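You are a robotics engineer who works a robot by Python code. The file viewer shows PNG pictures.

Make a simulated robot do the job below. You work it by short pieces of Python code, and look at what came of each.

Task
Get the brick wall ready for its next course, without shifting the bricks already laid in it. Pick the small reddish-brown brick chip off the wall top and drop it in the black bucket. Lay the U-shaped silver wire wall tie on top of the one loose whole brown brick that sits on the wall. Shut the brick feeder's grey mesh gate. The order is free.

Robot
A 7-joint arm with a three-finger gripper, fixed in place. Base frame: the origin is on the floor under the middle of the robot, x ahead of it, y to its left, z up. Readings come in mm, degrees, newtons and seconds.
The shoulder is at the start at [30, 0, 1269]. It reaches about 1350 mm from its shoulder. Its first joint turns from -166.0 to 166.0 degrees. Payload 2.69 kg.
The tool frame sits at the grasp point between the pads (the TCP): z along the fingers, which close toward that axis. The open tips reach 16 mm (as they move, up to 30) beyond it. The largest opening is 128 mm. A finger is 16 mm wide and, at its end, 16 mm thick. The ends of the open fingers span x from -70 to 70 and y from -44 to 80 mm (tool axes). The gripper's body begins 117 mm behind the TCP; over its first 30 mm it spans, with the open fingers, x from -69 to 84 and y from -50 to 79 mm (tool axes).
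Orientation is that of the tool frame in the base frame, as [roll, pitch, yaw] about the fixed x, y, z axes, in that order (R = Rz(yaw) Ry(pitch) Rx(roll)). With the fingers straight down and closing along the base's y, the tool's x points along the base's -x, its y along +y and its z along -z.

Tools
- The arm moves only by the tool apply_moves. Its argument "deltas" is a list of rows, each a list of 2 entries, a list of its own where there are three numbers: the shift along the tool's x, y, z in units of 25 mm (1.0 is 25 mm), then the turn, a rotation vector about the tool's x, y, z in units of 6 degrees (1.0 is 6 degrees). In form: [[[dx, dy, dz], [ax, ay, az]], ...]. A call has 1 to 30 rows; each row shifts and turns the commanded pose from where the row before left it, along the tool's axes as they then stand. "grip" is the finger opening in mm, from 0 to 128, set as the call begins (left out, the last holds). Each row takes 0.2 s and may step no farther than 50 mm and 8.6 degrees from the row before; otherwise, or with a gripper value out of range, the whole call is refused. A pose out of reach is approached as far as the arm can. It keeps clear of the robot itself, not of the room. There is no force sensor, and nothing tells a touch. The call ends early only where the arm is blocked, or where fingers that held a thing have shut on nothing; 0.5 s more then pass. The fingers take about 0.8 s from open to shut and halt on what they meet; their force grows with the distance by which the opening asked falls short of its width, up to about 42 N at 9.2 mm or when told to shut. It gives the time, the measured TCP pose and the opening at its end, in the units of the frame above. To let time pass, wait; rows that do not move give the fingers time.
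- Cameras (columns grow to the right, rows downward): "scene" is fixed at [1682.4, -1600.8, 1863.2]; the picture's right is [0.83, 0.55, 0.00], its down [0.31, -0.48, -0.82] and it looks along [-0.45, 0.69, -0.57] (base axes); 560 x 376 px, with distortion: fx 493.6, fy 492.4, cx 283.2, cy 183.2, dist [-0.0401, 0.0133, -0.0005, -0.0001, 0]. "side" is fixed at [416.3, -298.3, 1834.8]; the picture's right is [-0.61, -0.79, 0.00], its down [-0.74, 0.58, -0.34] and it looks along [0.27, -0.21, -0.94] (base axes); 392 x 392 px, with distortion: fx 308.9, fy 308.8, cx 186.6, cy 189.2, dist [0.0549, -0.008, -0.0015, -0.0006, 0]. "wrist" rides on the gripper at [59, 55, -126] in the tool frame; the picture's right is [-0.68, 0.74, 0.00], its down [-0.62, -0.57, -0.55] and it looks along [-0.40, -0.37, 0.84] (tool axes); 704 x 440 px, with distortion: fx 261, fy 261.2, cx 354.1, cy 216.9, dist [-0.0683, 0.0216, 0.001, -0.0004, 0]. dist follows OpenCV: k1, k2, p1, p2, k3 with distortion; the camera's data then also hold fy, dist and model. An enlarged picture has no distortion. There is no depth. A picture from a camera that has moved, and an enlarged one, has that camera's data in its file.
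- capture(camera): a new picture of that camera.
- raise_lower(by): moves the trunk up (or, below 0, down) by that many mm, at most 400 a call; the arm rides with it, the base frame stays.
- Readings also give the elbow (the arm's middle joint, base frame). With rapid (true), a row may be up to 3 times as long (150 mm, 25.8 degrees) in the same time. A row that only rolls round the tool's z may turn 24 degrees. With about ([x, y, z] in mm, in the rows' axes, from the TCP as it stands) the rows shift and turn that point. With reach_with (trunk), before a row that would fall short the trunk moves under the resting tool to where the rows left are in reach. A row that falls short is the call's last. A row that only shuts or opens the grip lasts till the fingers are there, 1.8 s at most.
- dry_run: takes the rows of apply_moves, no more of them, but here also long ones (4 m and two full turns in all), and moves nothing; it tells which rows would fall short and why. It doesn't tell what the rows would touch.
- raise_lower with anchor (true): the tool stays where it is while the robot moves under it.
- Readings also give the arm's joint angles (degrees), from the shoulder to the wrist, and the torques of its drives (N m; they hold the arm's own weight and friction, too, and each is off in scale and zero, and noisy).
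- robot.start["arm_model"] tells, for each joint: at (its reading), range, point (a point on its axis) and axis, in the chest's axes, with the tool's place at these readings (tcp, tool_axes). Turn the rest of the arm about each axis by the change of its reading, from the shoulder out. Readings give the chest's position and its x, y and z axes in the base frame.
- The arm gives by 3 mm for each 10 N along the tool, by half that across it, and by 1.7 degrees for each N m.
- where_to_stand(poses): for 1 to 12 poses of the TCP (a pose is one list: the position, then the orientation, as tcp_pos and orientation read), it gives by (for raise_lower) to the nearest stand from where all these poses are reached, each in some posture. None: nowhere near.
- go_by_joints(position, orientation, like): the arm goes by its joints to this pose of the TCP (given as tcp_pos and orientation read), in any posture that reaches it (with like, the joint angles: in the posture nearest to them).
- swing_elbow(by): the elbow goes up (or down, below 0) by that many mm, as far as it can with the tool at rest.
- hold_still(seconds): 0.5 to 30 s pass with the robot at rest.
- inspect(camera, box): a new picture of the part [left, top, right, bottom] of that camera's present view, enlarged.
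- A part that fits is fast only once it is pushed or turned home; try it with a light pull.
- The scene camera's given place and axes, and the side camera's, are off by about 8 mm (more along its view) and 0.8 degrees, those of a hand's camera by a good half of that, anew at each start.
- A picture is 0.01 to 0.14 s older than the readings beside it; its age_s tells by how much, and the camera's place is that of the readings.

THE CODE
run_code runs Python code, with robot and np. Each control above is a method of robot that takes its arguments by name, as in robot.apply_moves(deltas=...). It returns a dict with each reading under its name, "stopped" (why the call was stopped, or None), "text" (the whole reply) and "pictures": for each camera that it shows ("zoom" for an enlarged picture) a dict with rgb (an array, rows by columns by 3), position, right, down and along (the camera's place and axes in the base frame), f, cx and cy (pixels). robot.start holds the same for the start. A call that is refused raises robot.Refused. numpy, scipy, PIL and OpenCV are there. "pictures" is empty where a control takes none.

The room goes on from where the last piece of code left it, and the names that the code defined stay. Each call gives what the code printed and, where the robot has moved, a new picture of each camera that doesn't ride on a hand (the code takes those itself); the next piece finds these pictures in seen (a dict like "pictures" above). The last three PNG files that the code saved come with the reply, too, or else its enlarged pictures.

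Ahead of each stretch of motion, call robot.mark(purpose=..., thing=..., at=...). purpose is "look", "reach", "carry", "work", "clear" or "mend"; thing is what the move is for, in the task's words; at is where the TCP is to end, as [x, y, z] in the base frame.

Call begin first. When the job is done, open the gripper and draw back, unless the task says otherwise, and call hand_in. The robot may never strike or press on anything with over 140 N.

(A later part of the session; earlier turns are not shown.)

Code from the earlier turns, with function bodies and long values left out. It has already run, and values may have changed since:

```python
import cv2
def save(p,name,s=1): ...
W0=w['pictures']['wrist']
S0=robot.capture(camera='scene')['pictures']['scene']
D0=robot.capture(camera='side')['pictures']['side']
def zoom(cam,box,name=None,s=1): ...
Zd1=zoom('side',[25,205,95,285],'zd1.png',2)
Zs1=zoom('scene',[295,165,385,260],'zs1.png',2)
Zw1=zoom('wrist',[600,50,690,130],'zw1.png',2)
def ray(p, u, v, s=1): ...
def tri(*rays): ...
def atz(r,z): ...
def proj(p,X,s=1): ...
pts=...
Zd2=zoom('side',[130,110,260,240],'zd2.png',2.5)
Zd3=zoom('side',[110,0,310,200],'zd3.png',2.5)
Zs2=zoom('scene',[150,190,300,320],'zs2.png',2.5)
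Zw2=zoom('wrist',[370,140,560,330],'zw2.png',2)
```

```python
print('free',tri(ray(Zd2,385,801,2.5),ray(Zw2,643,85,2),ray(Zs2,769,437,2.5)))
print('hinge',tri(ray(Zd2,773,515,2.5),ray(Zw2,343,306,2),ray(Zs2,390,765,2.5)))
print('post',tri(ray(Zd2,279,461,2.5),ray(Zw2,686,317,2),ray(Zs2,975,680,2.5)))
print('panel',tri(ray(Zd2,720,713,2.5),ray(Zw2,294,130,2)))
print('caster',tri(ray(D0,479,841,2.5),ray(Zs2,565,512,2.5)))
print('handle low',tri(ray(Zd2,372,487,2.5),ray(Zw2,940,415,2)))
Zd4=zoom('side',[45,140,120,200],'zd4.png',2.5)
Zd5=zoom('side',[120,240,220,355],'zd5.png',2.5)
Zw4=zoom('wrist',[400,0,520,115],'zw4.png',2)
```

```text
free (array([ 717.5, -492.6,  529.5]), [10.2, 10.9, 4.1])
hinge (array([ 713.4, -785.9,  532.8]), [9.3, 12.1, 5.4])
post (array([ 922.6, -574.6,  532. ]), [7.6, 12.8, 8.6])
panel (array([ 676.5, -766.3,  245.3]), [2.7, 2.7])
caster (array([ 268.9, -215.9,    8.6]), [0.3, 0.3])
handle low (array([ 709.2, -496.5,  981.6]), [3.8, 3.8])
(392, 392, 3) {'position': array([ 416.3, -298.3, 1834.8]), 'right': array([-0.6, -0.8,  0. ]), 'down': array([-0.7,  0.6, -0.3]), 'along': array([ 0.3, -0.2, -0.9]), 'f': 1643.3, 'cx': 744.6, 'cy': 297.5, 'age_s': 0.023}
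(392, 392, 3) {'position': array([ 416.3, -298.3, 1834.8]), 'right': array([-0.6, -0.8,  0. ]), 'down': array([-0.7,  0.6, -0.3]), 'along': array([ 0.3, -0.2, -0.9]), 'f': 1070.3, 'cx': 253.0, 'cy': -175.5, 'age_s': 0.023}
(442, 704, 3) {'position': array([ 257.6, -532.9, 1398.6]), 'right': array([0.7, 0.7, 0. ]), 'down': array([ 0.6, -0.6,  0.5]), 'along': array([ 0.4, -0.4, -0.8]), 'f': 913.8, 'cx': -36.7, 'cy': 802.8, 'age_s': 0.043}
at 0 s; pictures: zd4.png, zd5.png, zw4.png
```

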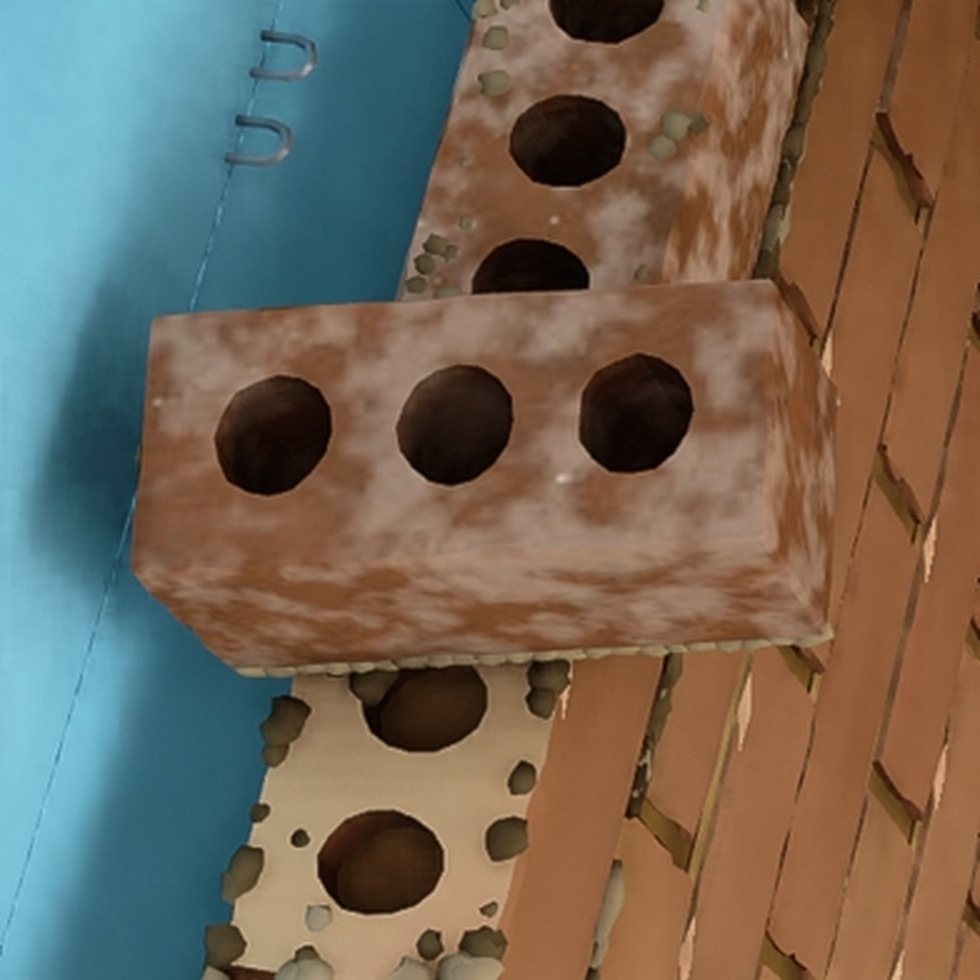

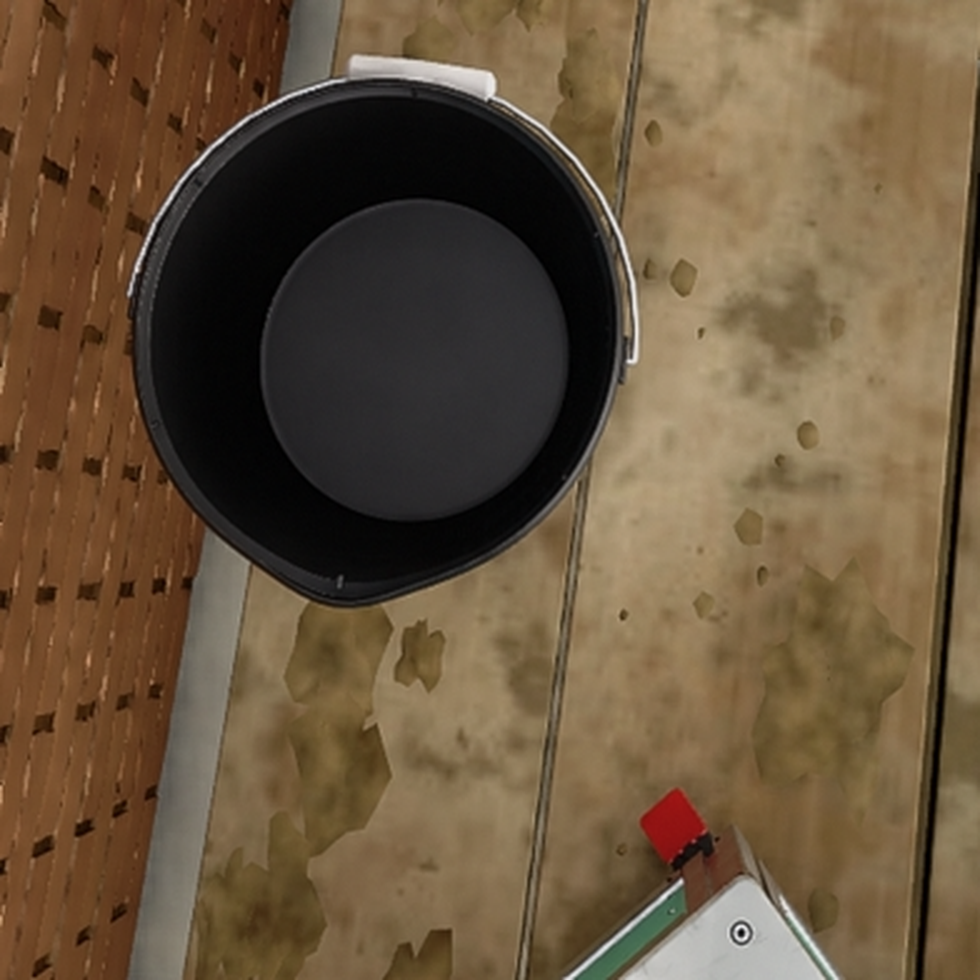

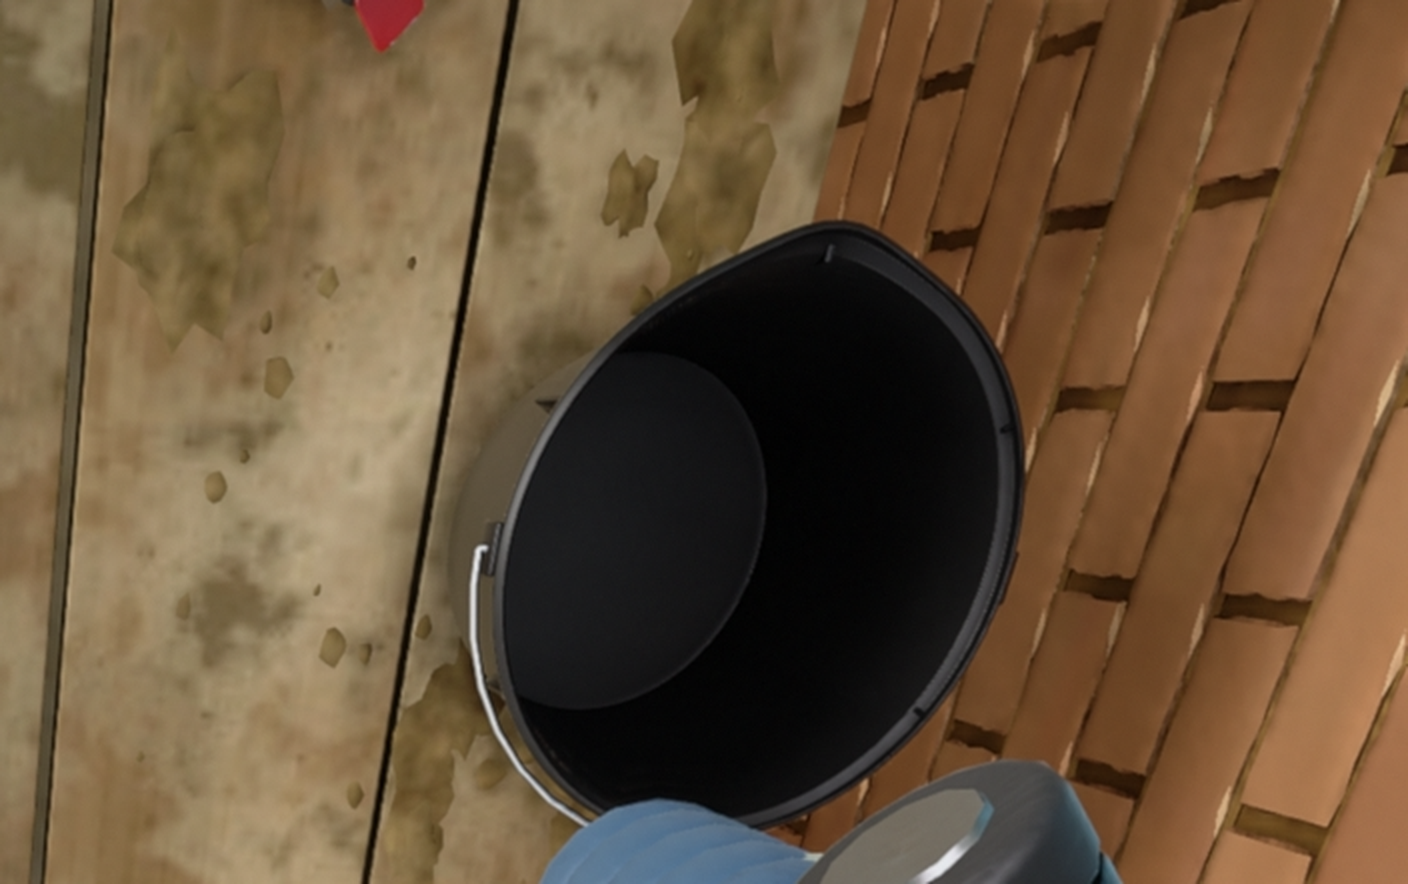

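```python
from scipy.optimize import least_squares
from scipy.spatial.transform import Rotation as Rot
def camname(p):
    o=np.array(p['position'])
    if np.linalg.norm(o-[1682.4,-1600.8,1863.2])<1: return 'scene'
    if np.linalg.norm(o-[416.3,-298.3,1834.8])<1: return 'side'
    return 'wrist'
CAL={'scene':np.zeros(6),'side':np.zeros(6),'wrist':np.zeros(6)}
def cor(p,cal=None):
    c=(cal or CAL)[camname(p)]
    R=np.stack([p['right'],p['down'],p['along']],1).astype(float)
    q=dict(p); q['position']=np.array(p['position'])+R@c[:3]
    R2=R@Rot.from_rotvec(np.radians(c[3:])).as_matrix()
    q['right'],q['down'],q['along']=R2.T
    return q
def R_(p,u,v,s): return ray(cor(p),u,v,s)
OBS={}
for k,(a,b,c) in pts.items():
    if k.startswith('bend') or k.startswith('corner'): continue
    OBS[k]=[(Zd1,*a,2),(Zs1,*b,2),(Zw1,*c,2)]
OBS['hole2']=[(Zd1,433,275,2),(Zs1,485,293,2)]
OBS['fA']=[(Zd5,683,277,2.5),(Zw4,332,647,2),(Zs2,661,881,2.5)]
OBS['fB']=[(Zd5,808,435,2.5),(Zw4,215,487,2),(Zs2,514,807,2.5)]
OBS['fC']=[(Zd5,749,526,2.5),(Zw4,278,377,2),(Zs2,552,736,2.5)]
OBS['fD']=[(Zd5,623,614,2.5),(Zw4,411,263,2),(Zs2,647,656,2.5)]
OBS['bmark']=[(Zd5,340,582,2.5),(Zw4,829,254,2),(Zs2,841,369,2.5)]
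OBS['bail']=[(Zd5,633,360,2.5),(Zw4,481,548,2)]
OBS['Lh1']=[(Zd4,273,435,2.5),(Zs1,704,444,2)]
OBS['Lh2']=[(Zd4,455,425,2.5),(Zs1,602,474,2)]
OBS['Lh3']=[(Zd4,636,412,2.5),(Zs1,500,503,2)]
OBS['Lc1']=[(Zd4,152,318,2.5),(Zs1,822,474,2)]
OBS['Lc2']=[(Zd4,771,280,2.5),(Zs1,466,583,2)]
OBS['Lc3']=[(Zd4,766,541,2.5),(Zs1,383,473,2)]
OBS['Lc4']=[(Zd4,131,570,2.5),(Zs1,733,375,2)]
OBS['Lspot']=[(Zd4,563,478,2.5),(Zs1,519,468,2)]
OBS['gfree']=[(Zd2,385,801,2.5),(Zw2,643,85,2)]
OBS['panel']=[(Zd2,720,713,2.5),(Zw2,294,130,2)]
LEVEL=[['Lh1','Lh2','Lh3','Lc1','Lc2','Lc3','Lc4','Lspot'],['hole0','hole1','hole2']]
FLOOR=['fA','fB','fC','fD']
def BA(usefloor=True,verbose=True):
    global P
    names=list(OBS); cams=['scene','side','wrist']
    X0=np.concatenate([tri(*[R_(*o) for o in OBS[n]])[0] for n in names])
    # precompute camera-frame rays
    pre=[]
    for i,n in enumerate(names):
        for (p,u,v,s) in OBS[n]:
            R=np.stack([p['right'],p['down'],p['along']],1).astype(float)
            o,d=ray(p,u,v,s); pre.append((i,cams.index(camname(p)),o,R,R.T@d))
    I=np.array([a[0] for a in pre]);C=np.array([a[1] for a in pre]);O=np.array([a[2] for a in pre]);RR=np.array([a[3] for a in pre]);Dc=np.array([a[4] for a in pre])
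    def res(x,raw=False):
        c=x[:18].reshape(3,6);X=x[18:].reshape(-1,3)
        Rc=Rot.from_rotvec(np.radians(c[:,3:])).as_matrix()
        o=O+np.einsum('nij,nj->ni',RR,c[C,:3]); d=np.einsum('nij,njk,nk->ni',RR,Rc[C],Dc)
        v=X[I]-o; L=np.linalg.norm(v,axis=1)
        e=np.cross(v,d)
        if raw: return np.linalg.norm(e,axis=1)
        sig=np.sqrt((0.0005*L)**2+np.where(C==2,0.7,0.2)**2)
        r=[(e/sig[:,None]).ravel()]
        for j,(sp,sr) in enumerate([(6,.55),(6,.55),(3.5,.33)]):
            r+= [c[j,:3]/np.array([sp,sp,sp*1.5]),c[j,3:]/sr]
        for g in LEVEL:
            z=np.array([X[names.index(n),2] for n in g]); r.append((z-z.mean())/1.0)
        z=np.array([X[names.index(n),2] for n in FLOOR])
        r.append((z-1)/2 if usefloor else (z-z.mean())/2)
        return np.concatenate(r)
    x0=np.concatenate([np.concatenate([CAL[c] for c in cams]),X0])
    s=least_squares(res,x0,loss='soft_l1',f_scale=2)
    for j,c in enumerate(cams): CAL[c]=s.x[6*j:6*j+6]
    P=dict(zip(names,s.x[18:].reshape(-1,3)))
    e=res(s.x,True)
    cov=np.linalg.pinv(s.jac.T@s.jac); sd=np.sqrt(np.diag(cov))[18:].reshape(-1,3)
    print('cost',s.cost,{k:np.round(v,2).tolist() for k,v in CAL.items()})
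    if verbose:
        for i,n in enumerate(names): print(n,P[n],'sd',sd[i],'res',e[I==i])
BA(False); BA(True)
```

```text
cost 7.970680155189581 {'scene': [0.24, -1.4, -0.26, 0.49, 0.42, 1.08], 'side': [-4.26, 0.05, 4.32, 0.36, -0.22, 0.16], 'wrist': [-1.55, 0.21, -0.21, 0.04, 0.17, -0.23]}
tipA(near brick) [895.9  36.6 639.5] sd [6.1 7.4 7.9] res [0.3 0.6 0.3]
tipB [873.2  59.2 639.4] sd [6.1 7.5 7.9] res [0.2 0.1 0.3]
hole1 [893.6 -35.6 612.6] sd [6.  7.1 7.9] res [0.1 0.2 0.1]
hole0 [826.4  29.1 612.6] sd [6.  7.4 7.9] res [0.5 0.8 0.4]
hole2 [931.9 -74.2 612.4] sd [6.  6.9 7.8] res [0.1 0.2]
fA [ 540.3 -420.9   15.7] sd [ 6.8  7.6 12.1] res [0.1 0.4 0.4]
fB [ 413.4 -423.1   15.8] sd [ 6.9  7.6 12.2] res [0.3 0.3 0.2]
fC [ 393.4 -358.3   15.8] sd [ 7.   7.8 12.3] res [0.1 0.2 0.2]
fD [ 401.5 -263.1   15.8] sd [ 7.1  8.2 12.4] res [0.3 0.6 0.4]
bmark [ 513.  -154.9  260.4] sd [ 6.3  7.7 10.4] res [0.5 0.9 0.9]
bail [ 505.9 -353.6  257.5] sd [ 6.2  6.9 11.2] res [0.2 0.2]
Lh1 [1129.9 -232.7  699. ] sd [6.1 6.3 6.9] res [0.1 0.2]
Lh2 [1098.7 -278.   698.9] sd [6.  6.1 6.8] res [0.1 0.2]
Lh3 [1068.2 -323.4  699.3] sd [5.8 6.  6.8] res [0.2 0.4]
Lc1 [1187.  -223.6  698.9] sd [6.3 6.4 6.9] res [0.1 0.2]
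Lc2 [1081.  -380.2  698.6] sd [5.8 5.9 6.7] res [0.2 0.5]
Lc3 [1009.1 -331.4  698.3] sd [5.6 5.9 6.7] res [0.5 0.8]
Lc4 [1118.1 -176.5  698.7] sd [6.2 6.4 6.9] res [0.4 0.7]
Lspot [1063.4 -294.6  698.9] sd [5.8 6.  6.8] res [0.2 0.3]
gfree [ 714.6 -488.   554.2] sd [5.8 5.6 9.1] res [0.2 0.3]
panel [ 701.3 -780.2  181.5] sd [ 6.8  7.  14.1] res [0.1 0.1]
cost 8.68532094667078 {'scene': [0.63, -1.19, -6.67, 0.35, 0.49, 1.08], 'side': [-4.43, 0.31, 4.2, 0.26, -0.27, 0.15], 'wrist': [-1.53, -1.28, 1.99, 0.17, 0.17, -0.29]}
tipA(near brick) [897.9  41.7 631.1] sd [6.1 6.2 3.7] res [0.3 0.4 0.3]
tipB [875.1  64.5 630.9] sd [6.1 6.2 3.7] res [0.2 0.2 0.3]
hole1 [895.5 -31.  604. ] sd [6.  6.1 3.4] res [0.2 0.2 0.1]
hole0 [828.   34.1 604. ] sd [6.  6.2 3.4] res [0.5 0.9 0.4]
hole2 [934.1 -69.9 603.9] sd [6.  6.  3.4] res [0.  0.2]
fA [ 539.4 -418.2    1.2] sd [6.9 7.4 1.5] res [0.2 0.4 0.4]
fB [ 411.6 -420.5    1.2] sd [7.  7.4 1.6] res [0.3 0.4 0.3]
fC [ 391.4 -355.2    1. ] sd [7.  7.5 1.6] res [0.2 0.2 0.1]
fD [ 399.5 -259.2    0.9] sd [7.1 7.6 1.6] res [0.3 0.6 0.5]
bmark [ 512.2 -150.5  248.2] sd [6.4 6.9 2.6] res [0.6 1.1 0.9]
bail [ 505.  -350.8  246.2] sd [6.3 6.6 6.1] res [0.2 0.2]
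Lh1 [1133.  -229.6  691.7] sd [5.8 5.8 3.3] res [0.1 0.2]
Lh2 [1101.5 -275.2  691.7] sd [5.7 5.7 3.3] res [0.1 0.1]
Lh3 [1070.8 -320.9  692.1] sd [5.6 5.7 3.2] res [0.2 0.4]
Lc1 [1190.4 -220.4  691.7] sd [5.9 5.9 3.4] res [0.1 0.1]
Lc2 [1083.7 -378.   691.4] sd [5.5 5.6 3.2] res [0.2 0.5]
Lc3 [1011.4 -329.   691.1] sd [5.5 5.6 3.1] res [0.5 0.8]
Lc4 [1121.2 -173.   691.4] sd [5.9 5.9 3.4] res [0.4 0.7]
Lspot [1066.  -291.8  691.7] sd [5.6 5.7 3.2] res [0.1 0.3]
gfree [ 715.2 -486.4  545.8] sd [5.9 5.5 6. ] res [0.1 0.2]
panel [ 701.9 -780.1  169. ] sd [6.9 7.1 9.7] res [0.  0.1]
at 0 s; pictures: none, as the robot has not moved
```

```python
print('free',tri(R_(Zd2,385,801,2.5),R_(Zw2,643,85,2)),tri(R_(Zd2,368,783,2.5),R_(Zs2,769,437,2.5)))
for nm,r in [('hinge d',R_(Zd2,773,515,2.5)),('hinge d2',R_(Zd2,759,520,2.5)),('hinge w',R_(Zw2,343,306,2)),('hinge s1',R_(Zs2,390,765,2.5)),('hinge s2',R_(Zs2,410,777,2.5)),('hinge s3',R_(Zs2,432,757,2.5)),
   ('post d1',R_(Zd2,247,457,2.5)),('post d2',R_(Zd2,279,461,2.5)),('post d3',R_(Zd2,288,428,2.5)),('post w1',R_(Zw2,676,340,2)),('post w2',R_(Zw2,686,317,2)),('post w3',R_(Zw2,712,317,2)),('post s1',R_(Zs2,980,698,2.5)),('post s2',R_(Zs2,1023,693,2.5))]:
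    print(nm,atz(r,546))
print('handle low',tri(R_(Zd2,372,487,2.5),R_(Zw2,940,415,2)))
print('eye1',tri(R_(Zd1,130,297,2),R_(Zs1,643,172,2),R_(Zw1,915,808,2)))
print('eye2',tri(R_(Zd1,96,413,2),R_(Zs1,616,127,2),R_(Zw1,1047,621,2)))
print('eye3',tri(R_(Zd4,227,159,2.5),R_(Zs1,922,679,2)))
Zd6=zoom('side',[40,195,100,255],'zd6.png',2.5)
Zs6=zoom('scene',[305,180,365,220],'zs6.png',2.5)
Zd7=zoom('side',[300,180,392,290],'zd7.png',2.5)
```

```text
free (array([ 715.2, -486.3,  545.7]), [0.2, 0.2]) (array([ 728.9, -485.7,  546.6]), [0.8, 0.8])
hinge d [ 712.3 -774.8  546. ]
hinge d2 [ 715.  -766.2  546. ]
hinge w [ 714.9 -774.2  546. ]
hinge s1 [ 713.2 -777.7  546. ]
hinge s2 [ 727.  -778.3  546. ]
hinge s3 [ 727.4 -762.6  546. ]
post d1 [ 935.1 -551.2  546. ]
post d2 [ 921.2 -564.7  546. ]
post d3 [ 935.2 -581.9  546. ]
post w1 [ 935.3 -582.6  546. ]
post w2 [ 920.4 -564.6  546. ]
post w3 [ 935.3 -548.2  546. ]
post s1 [ 937.1 -585.4  546. ]
post s2 [ 953.7 -571.1  546. ]
handle low (array([ 722.6, -494.4,  965. ]), [5.6, 5.6])
eye1 (array([981.7,  20.9, 647.6]), [0.2, 0.3, 0.4])
eye2 (array([949.3,  53.2, 647.4]), [0.2, 0.5, 0.7])
eye3 (array([1266.5, -264.9,  632. ]), [0.1, 0.1])
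(392, 392, 3) {'position': array([ 416.3, -298.3, 1834.8]), 'right': array([-0.6, -0.8,  0. ]), 'down': array([-0.7,  0.6, -0.3]), 'along': array([ 0.3, -0.2, -0.9]), 'f': 2029.1, 'cx': 954.0, 'cy': -38.2, 'age_s': 0.023}
(375, 560, 3) {'position': array([ 1682.4, -1600.8,  1863.2]), 'right': array([0.8, 0.6, 0. ]), 'down': array([ 0.3, -0.5, -0.8]), 'along': array([-0.5,  0.7, -0.6]), 'f': 4597.5, 'cx': -202.9, 'cy': 30.4, 'age_s': 0.047}
(392, 392, 3) {'position': array([ 416.3, -298.3, 1834.8]), 'right': array([-0.6, -0.8,  0. ]), 'down': array([-0.7,  0.6, -0.3]), 'along': array([ 0.3, -0.2, -0.9]), 'f': 1110.9, 'cx': -335.5, 'cy': 32.7, 'age_s': 0.023}
at 0 s; pictures: zd6.png, zs6.png, zd7.png
```

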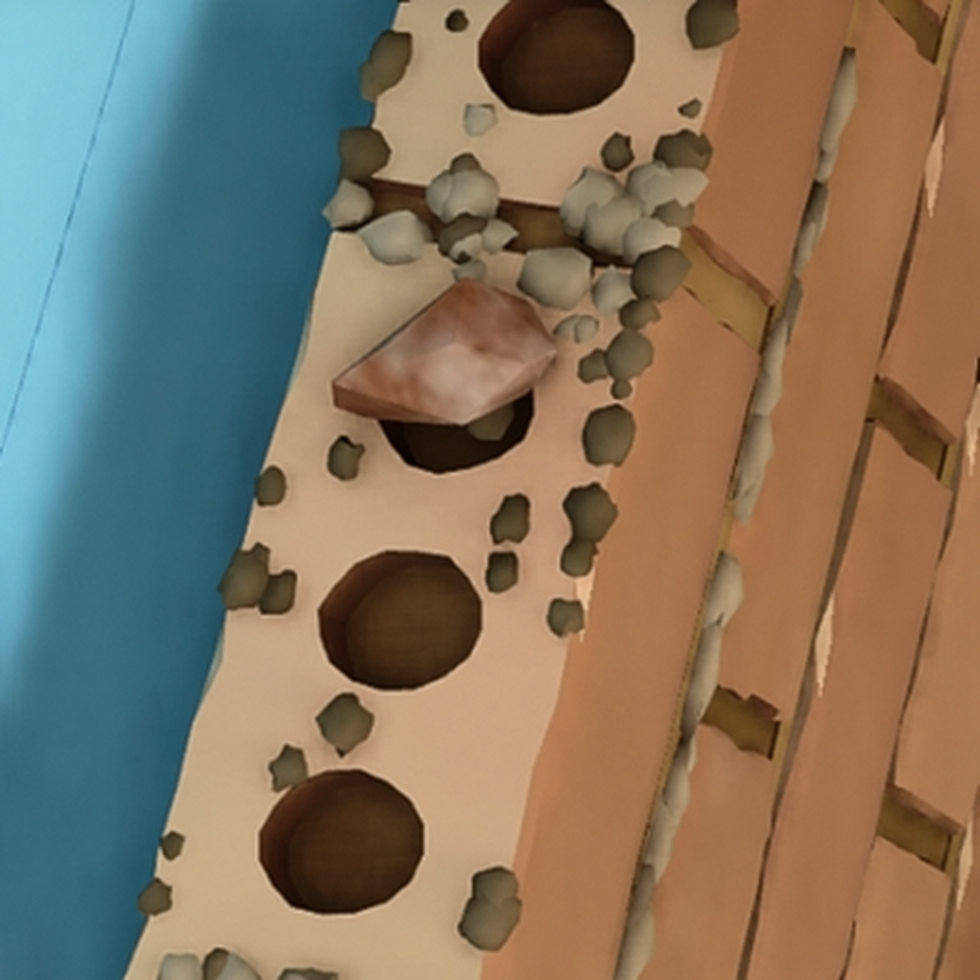

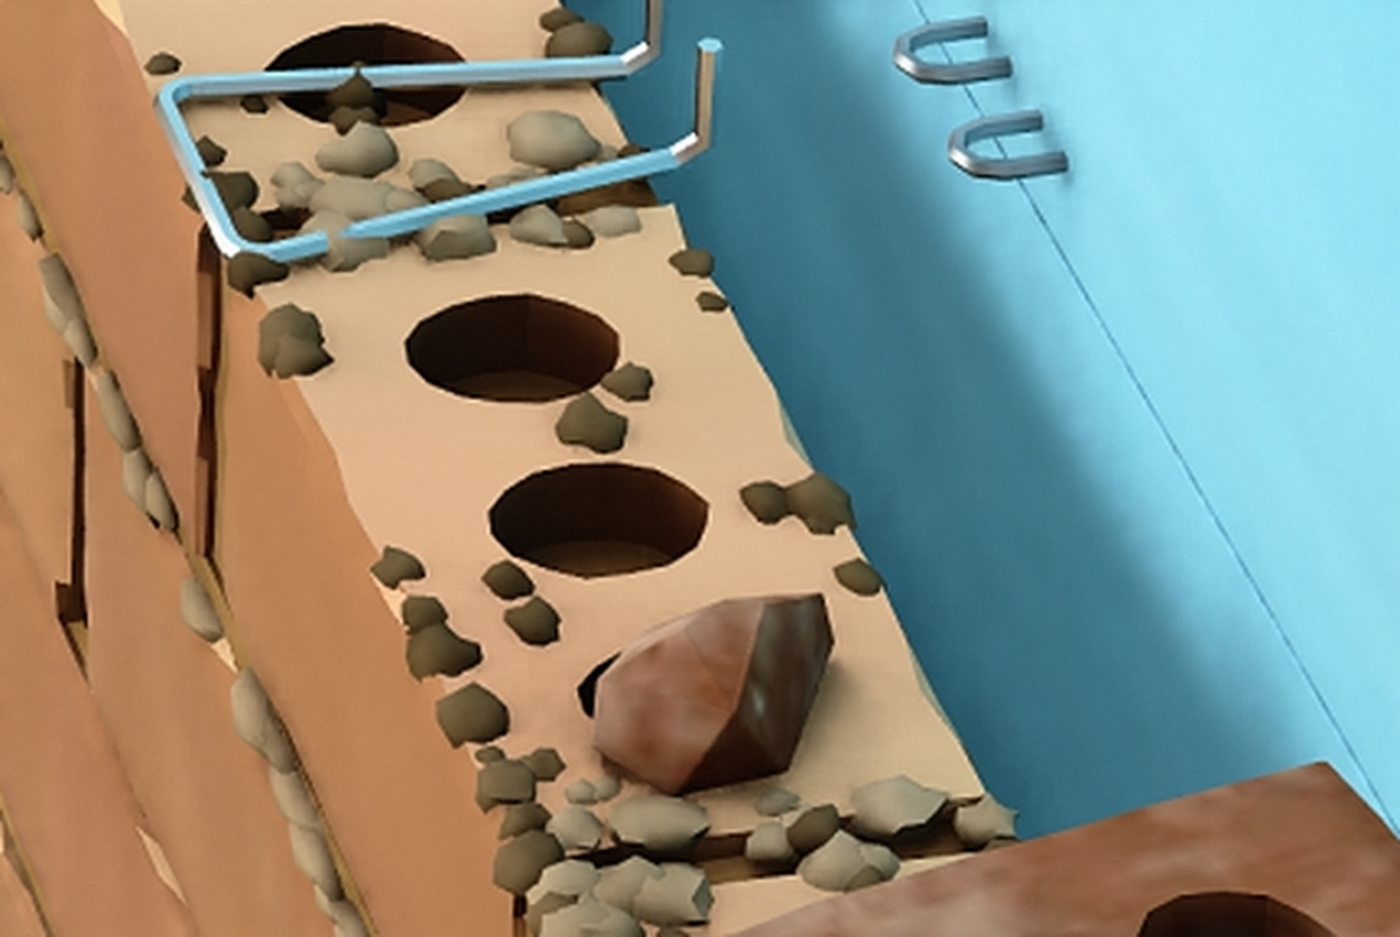

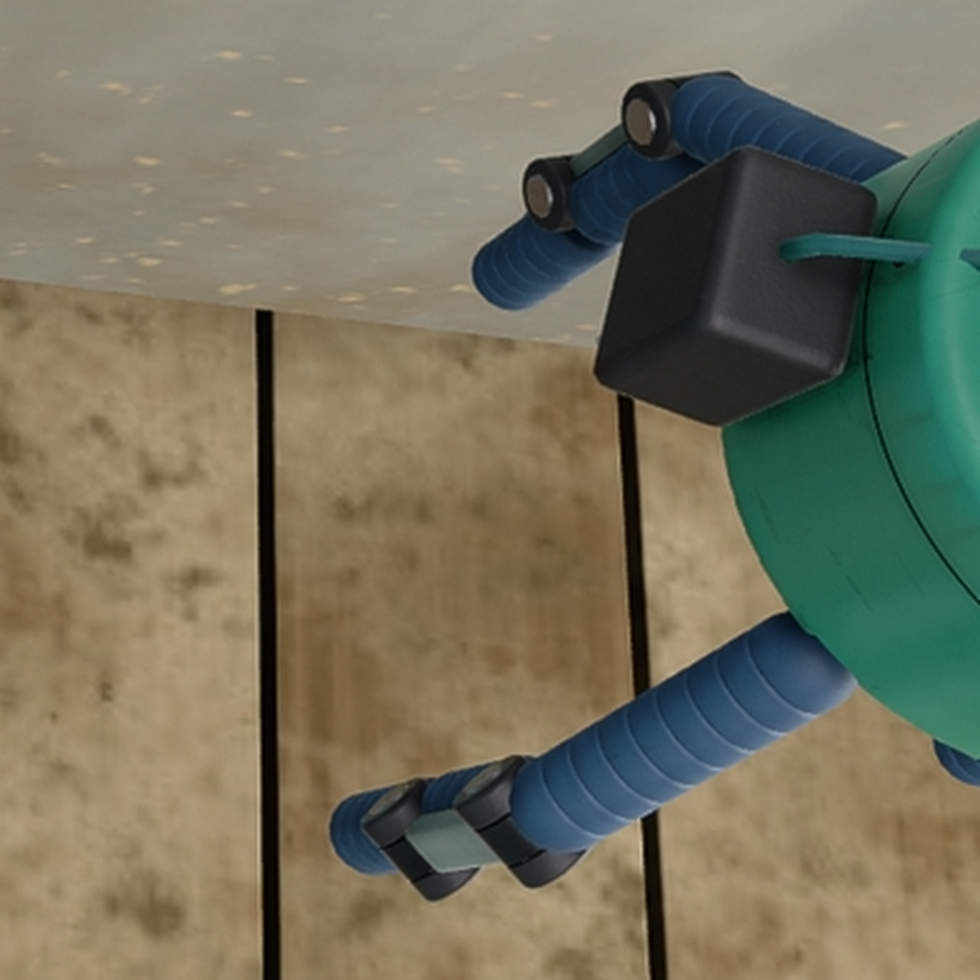

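```python
Zf1=zoom('wrist',[420,80,540,160],'zf1.png',2)
Zf2=zoom('wrist',[150,140,270,220],'zf2.png',2)
Zf3=zoom('wrist',[315,265,435,345],'zf3.png',2)
def atx(r,x):
    o,d=r; return o+d*(x-o[0])/d[0]
def aty(r,y):
    o,d=r; return o+d*(y-o[1])/d[1]
print(atx(R_(Zd2,372,487,2.5),715),atx(R_(Zd2,361,347,2.5),715))
print(aty(R_(Zd2,372,487,2.5),-494),aty(R_(Zd2,361,347,2.5),-494),aty(R_(Zd2,434,430,2.5),-494),aty(R_(Zd2,434,555,2.5),-494))
print('stile edges',[aty(R_(Zd3,u,0,2.5),y) for u,y in [(252,-486),(301,-502)]])
for nm,a,b in [('A',(333,383),(822,594)),('A2',(335,403),(833,642)),('B',(465,278),(788,773)),('B top',(465,285),(742,712)),('C',(522,298),(677,796)),('D',(556,347),(594,742)),('D',(556,347),(598,680))]:
    print(nm,tri(R_(Zd6,*a,2.5),R_(Zs6,*b,2.5)))
```

```text
(442, 704, 3) {'position': array([ 257.6, -532.9, 1398.6]), 'right': array([0.7, 0.7, 0. ]), 'down': array([ 0.6, -0.6,  0.5]), 'along': array([ 0.4, -0.4, -0.8]), 'f': 1340.2, 'cx': -318.3, 'cy': 736.2, 'age_s': 0.043}
(442, 704, 3) {'position': array([ 257.6, -532.9, 1398.6]), 'right': array([0.7, 0.7, 0. ]), 'down': array([ 0.6, -0.6,  0.5]), 'along': array([ 0.4, -0.4, -0.8]), 'f': 1384.5, 'cx': 1139.7, 'cy': 425.1, 'age_s': 0.043}
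(442, 704, 3) {'position': array([ 257.6, -532.9, 1398.6]), 'right': array([0.7, 0.7, 0. ]), 'down': array([ 0.6, -0.6,  0.5]), 'along': array([ 0.4, -0.4, -0.8]), 'f': 1398.9, 'cx': 236.8, 'cy': -258.4, 'age_s': 0.043}
[ 715.  -492.6  994.7] [ 715.  -492.1 1117.1]
[ 717.1 -494.   988.7] [ 717.8 -494.  1110.3] [ 677.2 -494.  1112.2] [ 677.7 -494.   995.1]
stile edges [array([ 718.2, -486. , 1549.8]), array([ 719.6, -502. , 1541. ])]
A (array([989.2, -89.5, 620.3]), [0.2, 0.2])
A2 (array([990.4, -85.3, 607.3]), [0.0, 0.0])
B (array([1000.1, -125.9,  607.2]), [1.9, 1.9])
B top (array([ 992.1, -127.3,  619.1]), [0.9, 0.9])
C (array([ 986. , -136. ,  604.3]), [0.7, 0.7])
D (array([ 968.3, -136.1,  608.9]), [0.2, 0.2])
D (array([ 965.6, -135.7,  620. ]), [2.9, 2.9])
at 0 s; pictures: zf1.png, zf2.png, zf3.png
```

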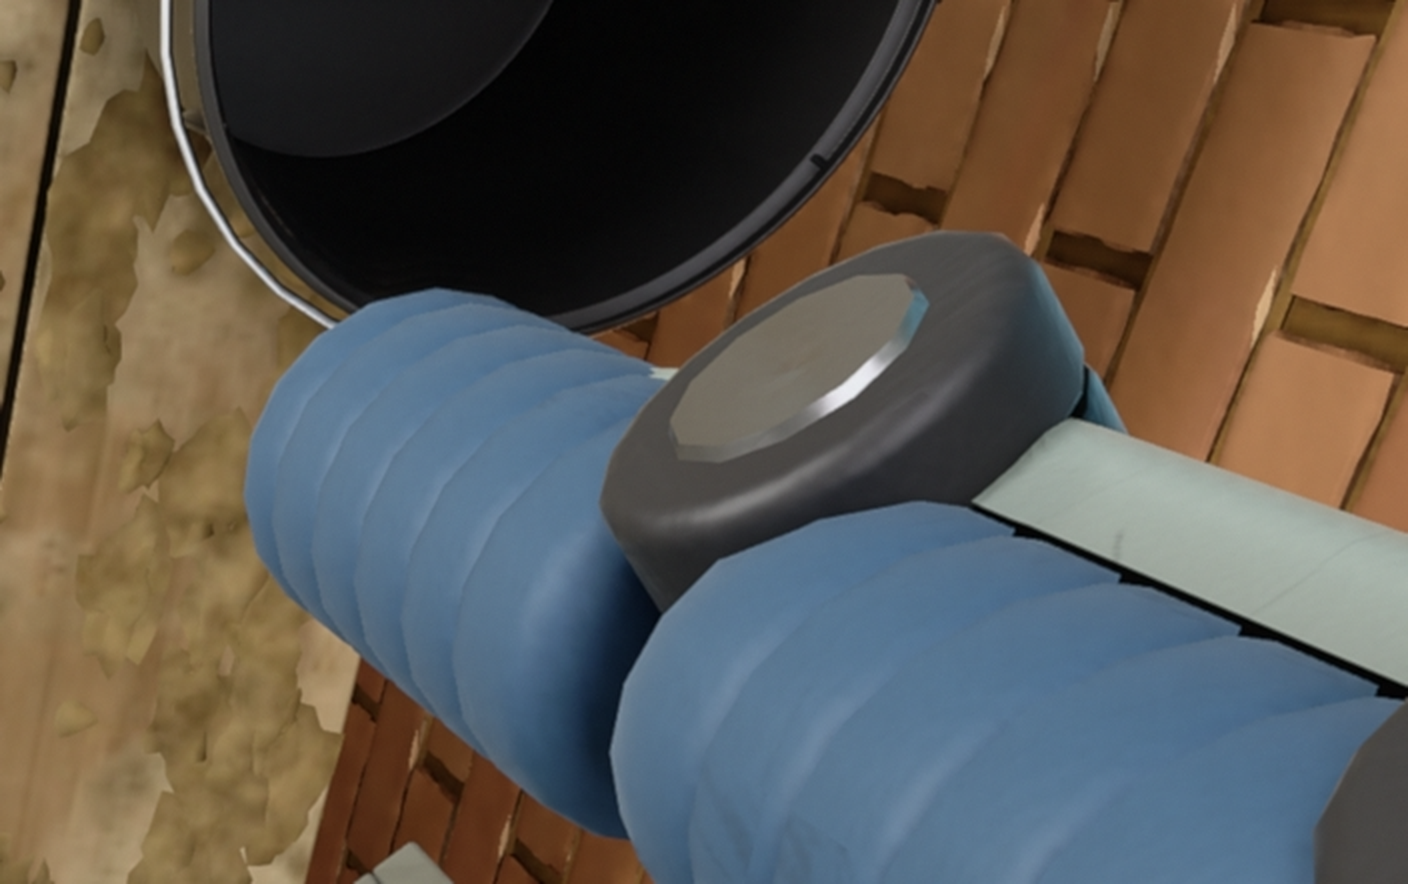

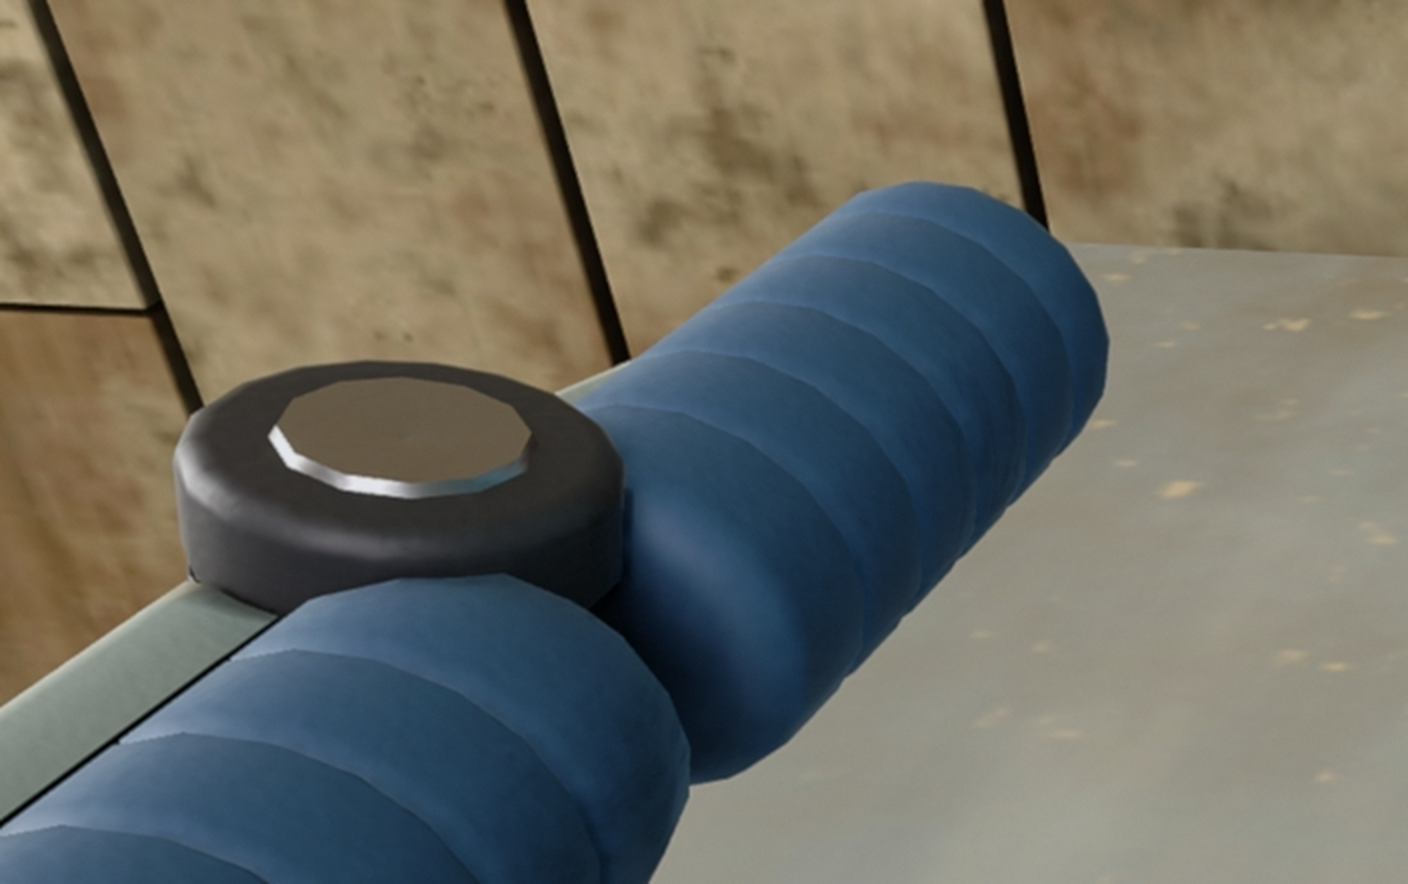

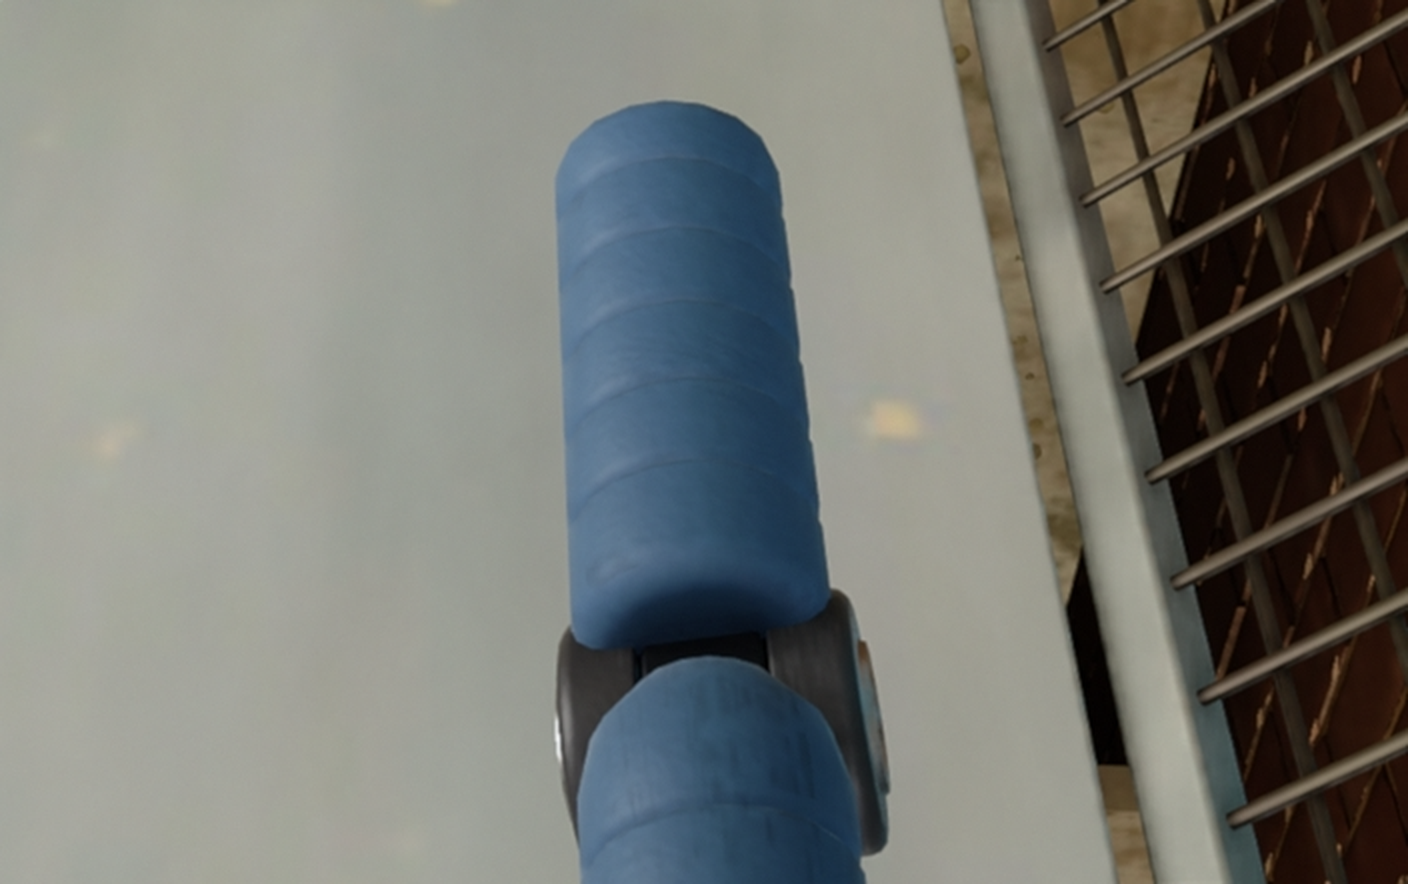

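```python
def RM(o): return Rot.from_euler('xyz',o,degrees=True).as_matrix()
def EU(R): return Rot.from_matrix(R).as_euler('xyz',degrees=True)
R0=np.diag([-1.,1,-1])
def ori(yaw=0,tilt=0,az=0):
    a=np.radians(az); ax=np.array([np.sin(a),-np.cos(a),0])
    return Rot.from_rotvec(ax*np.radians(tilt)).as_matrix()@Rot.from_euler('z',yaw,degrees=True).as_matrix()@R0
CMD=[np.array(robot.start['tcp_pos'],float),RM(robot.start['orientation'])]
LAST=robot.start
from scipy.interpolate import CubicSpline, PchipInterpolator
from scipy.spatial.transform import Slerp
def plan(wps,v=40,w=6,start=None,ramp=2.0):
    """smooth path through waypoints [(p,R)], about v mm and w deg per row"""
    st=start or CMD
    Ps=np.array([st[0]]+[np.array(a[0],float) for a in wps]); Rs=Rot.from_matrix([st[1]]+[a[1] for a in wps])
    seg=np.maximum(np.linalg.norm(np.diff(Ps,axis=0),axis=1)/v,np.degrees((Rs[:-1].inv()*Rs[1:]).magnitude())/w)+1e-6
    t=np.r_[0,np.cumsum(seg)]; T=t[-1]
    n=int(np.ceil(T+ramp)) if T>0.5 else max(1,int(np.ceil(T*3)))
    k=np.arange(n)+.5; sp=np.minimum(1,np.minimum(k,n-k)/max(ramp,.5)); s=np.cumsum(sp)/sp.sum()*T; s=np.minimum(s,T)
    f=PchipInterpolator(t,Ps); g=Slerp(t,Rs)
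    return [(f(a),g(a).as_matrix()) for a in s]
def rows(poses,start=None):
    p,R=start or CMD; out=[]
    for q,Q in poses:
        out.append([(R.T@(q-p)/25).round(5).tolist(),(np.degrees(Rot.from_matrix(R.T@Q).as_rotvec())/6).round(5).tolist()]); p,R=q,Q
    return out
def report(r):
    global LAST
    LAST=r
    e=np.degrees(Rot.from_matrix(RM(r['orientation'])@CMD[1].T).as_rotvec())
    print('t',r['time_s'],'stopped',r['stopped'],'tcp',r['tcp_pos'],'err',np.array(r['tcp_pos'])-CMD[0],np.round(e,2).tolist(),'gap',r['finger_gap'],'\n q',r['joint angles'],'tau',r['joint torques'],'elbow',r['elbow'],'chest',r['chest position'])
def go(poses,grip=None):
    kw={} if grip is None else {'grip':grip}
    r=robot.apply_moves(deltas=rows(poses),**kw)
    CMD[0],CMD[1]=np.array(poses[-1][0]),poses[-1][1]
    report(r); return r
def totool(X,r=None):
    r=r or LAST
    return RM(r['orientation']).T@(np.array(X)-np.array(r['tcp_pos']))
def rt(ry,r=None):
    r=r or LAST
    return totool(ry[0],r),RM(r['orientation']).T@ry[1]
def atplane(r,n,c):
    o,d=r;n=np.array(n,float);return o+d*(c-o@n)/(d@n)
print('F2 caps',totool(tri(R_(Zf2,403,430,2),R_(Zd7,538,195,2.5))[0]),totool(tri(R_(W0,200,472,2),R_(Zd7,640,121,2.5))[0]),tri(R_(Zf2,403,430,2),R_(Zd7,538,195,2.5))[1])
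e2=np.array([np.cos(np.radians(-30)),np.sin(np.radians(-30)),0]); n2=np.array([-e2[1],e2[0],0])
for c in (9,10,11):
    a=atplane(rt(R_(Zf1,793,358,2)),[1,0,0],c); b=atplane(rt(R_(Zf2,403,430,2)),n2,c)
    a2=atplane(rt(R_(W0,1140,291,2)),[1,0,0],c); b2=atplane(rt(R_(W0,200,472,2)),n2,c)
    print(c,a[1:],np.array([b@e2,b[2]]),a2[1:],np.array([b2@e2,b2[2]]))
Rg=ori(0,38,-35)
print(Rg[:,2])
pl=plan([([660,-475,1215],Rg)])
print(len(pl)); print(robot.dry_run(deltas=rows(pl+[(np.array([900,-560,1215.]),Rg)]))['text'])
for tl in (6,8,10,12):
    print(tl,robot.where_to_stand(poses=[[1082,-303,722]+EU(ori(26,tl,-16)).tolist()])['text'])
```

```text
F2 caps [ -25.3  162.2 -292.6] [  -8.4   41.2 -138.7] [67.1, 67.1]
9 [ 80.8 -17. ] [ 83.6 -21.7] [ 81.8 -62. ] [ 85.7 -64.4]
10 [ 80.3 -19.1] [ 82.8 -23.2] [ 81.3 -63.2] [ 84.8 -65.3]
11 [ 79.8 -21.2] [ 81.9 -24.8] [ 80.7 -64.4] [ 83.9 -66.2]
[ 0.5 -0.4 -0.8]
12
every row is in reach
6 by: None
8 by: None
10 by: None
12 by: None
at 0 s; pictures: scene, side
```

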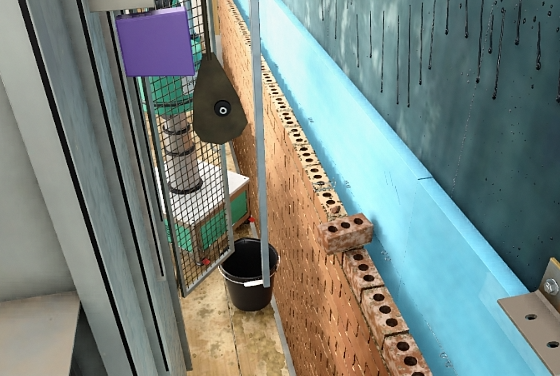

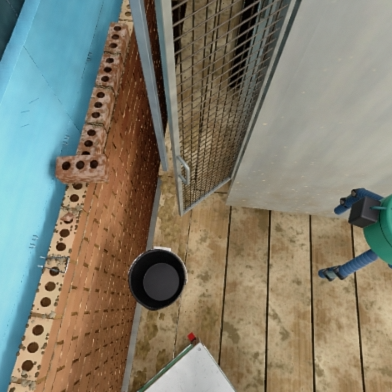

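```python
print(proj(cor(Zd7),[W0['position'],[317,-588+72,1260],[317+62,-588-36,1260],[317-62,-588-36,1260],[317,-588,1390],[317,-588,1480]],2.5))
for tl in (14,16,18,20,25,30,35):
    print(tl,robot.where_to_stand(poses=[[1082,-303,722]+EU(ori(26,tl,-16)).tolist()])['text'])
for tl in (0,5,10):
    print('chip',tl,robot.where_to_stand(poses=[[980,-115,632]+EU(ori(0,tl,-7)).tolist()])['text'])
print('tie',robot.where_to_stand(poses=[[835,5,630]+EU(ori(18,0,-7)).tolist()])['text'])
print('bucket',robot.where_to_stand(poses=[[605,-250,280]+EU(ori(0,0,-7)).tolist()])['text'])
for tl in (8,12,16):
    print(tl,robot.dry_run(deltas=rows([(np.array([800,-200,900.]),ori(26,0,-16)),(np.array([1082,-303,722.]),ori(26,tl,-16))]))['text'])
```

```text
[[1121.1  978.5]
 [ 368.4  816.7]
 [ 508.1  260.3]
 [ 969.7  726.8]
 [1006.6  453.3]
 [1433.5  300.5]]
14 by: None
16 by: None
18 by: -200.0
20 by: -200.0
25 by: -200.0
30 by: -200.0
35 by: -200.0
chip 0 by: -200.0
chip 5 by: -200.0
chip 10 by: -200.0
tie by: -100.0
bucket by: -200.0
8 would fall short: row 2 (row 2: the arm is stretched; short by 28.0 mm and 1.0 degrees; the last pose is in reach with the trunk moved by -150.0 mm; with reach_with the robot looks for a place from which the rows are in reach)
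12 would fall short: row 2 (row 2: the arm is stretched; short by 7.0 mm and 0.0 degrees; the last pose is in reach with the trunk moved by -50.0 mm; with reach_with the robot looks for a place from which the rows are in reach)
16 every row is in reach
at 0 s; pictures: scene, side
```

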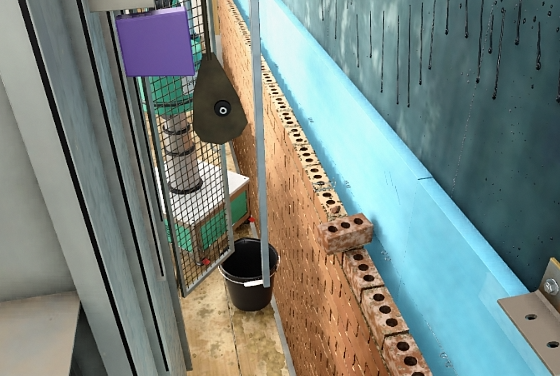

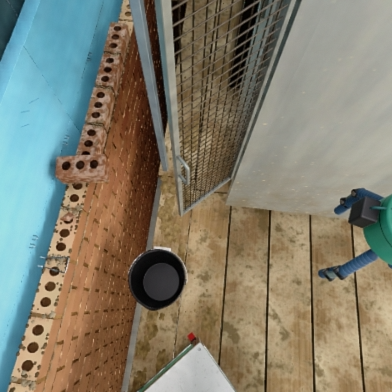

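```python
for z in (1400,1430,1460,1490):
    print('box',z,[totool(atz(R_(Zd7,u,v,2.5),z)) for u,v in [(715,325),(745,150),(875,195),(845,370)]])
print('blue top edge',atplane(R_(S0,1045,449,2.5),[1,1,0],1002))
robot.mark(purpose='reach',thing="brick feeder's grey mesh gate",at=[660,-475,1215])
r=go(pl,grip=0)
W1=robot.capture(camera='wrist')['pictures']['wrist']; save(W1,'w1.png',2)
Zd8=zoom('side',[110,90,270,250],'zd8.png',2.5)
```

```text
box 1400 [array([ -44.2,   26.8, -129.4]), array([ -60.9,    0.3, -129.4]), array([ -42.8,  -10.3, -129.4]), array([ -26.6,   16.2, -129.3])]
box 1430 [array([ -48.2,   45.3, -159.4]), array([ -63.8,   20.6, -159.4]), array([ -46.9,   10.8, -159.4]), array([ -31.8,   35.5, -159.4])]
box 1460 [array([ -52.2,   63.8, -189.4]), array([ -66.7,   41. , -189.4]), array([ -51.1,   31.9, -189.4]), array([ -37.1,   54.7, -189.4])]
box 1490 [array([ -56.2,   82.3, -219.4]), array([ -69.5,   61.4, -219.4]), array([ -55.2,   53. , -219.4]), array([ -42.3,   74. , -219.4])]
blue top edge [1361.6 -359.6 1038.7]
t 2.9 stopped None tcp [660.4, -476.2, 1218.2] err [ 0.4 -1.2  3.2] [0.15, -0.3, -0.05] gap 2.4 
 q [37.6, 2.0, 33.5, 96.2, 9.9, 10.5, -46.7] tau [2.32, -30.97, -31.5, -16.57, 0.13, -0.99, -0.03] elbow [191.9, -123.1, 1742.5] chest [0.5, 0.4, 1269.6]
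(392, 392, 3) {'position': array([ 416.3, -298.3, 1834.8]), 'right': array([-0.6, -0.8,  0. ]), 'down': array([-0.7,  0.6, -0.3]), 'along': array([ 0.3, -0.2, -0.9]), 'f': 760.1, 'cx': 187.5, 'cy': 242.4, 'age_s': 0.024}
at 3 s; pictures: scene, side, w1.png, zd8.png
```

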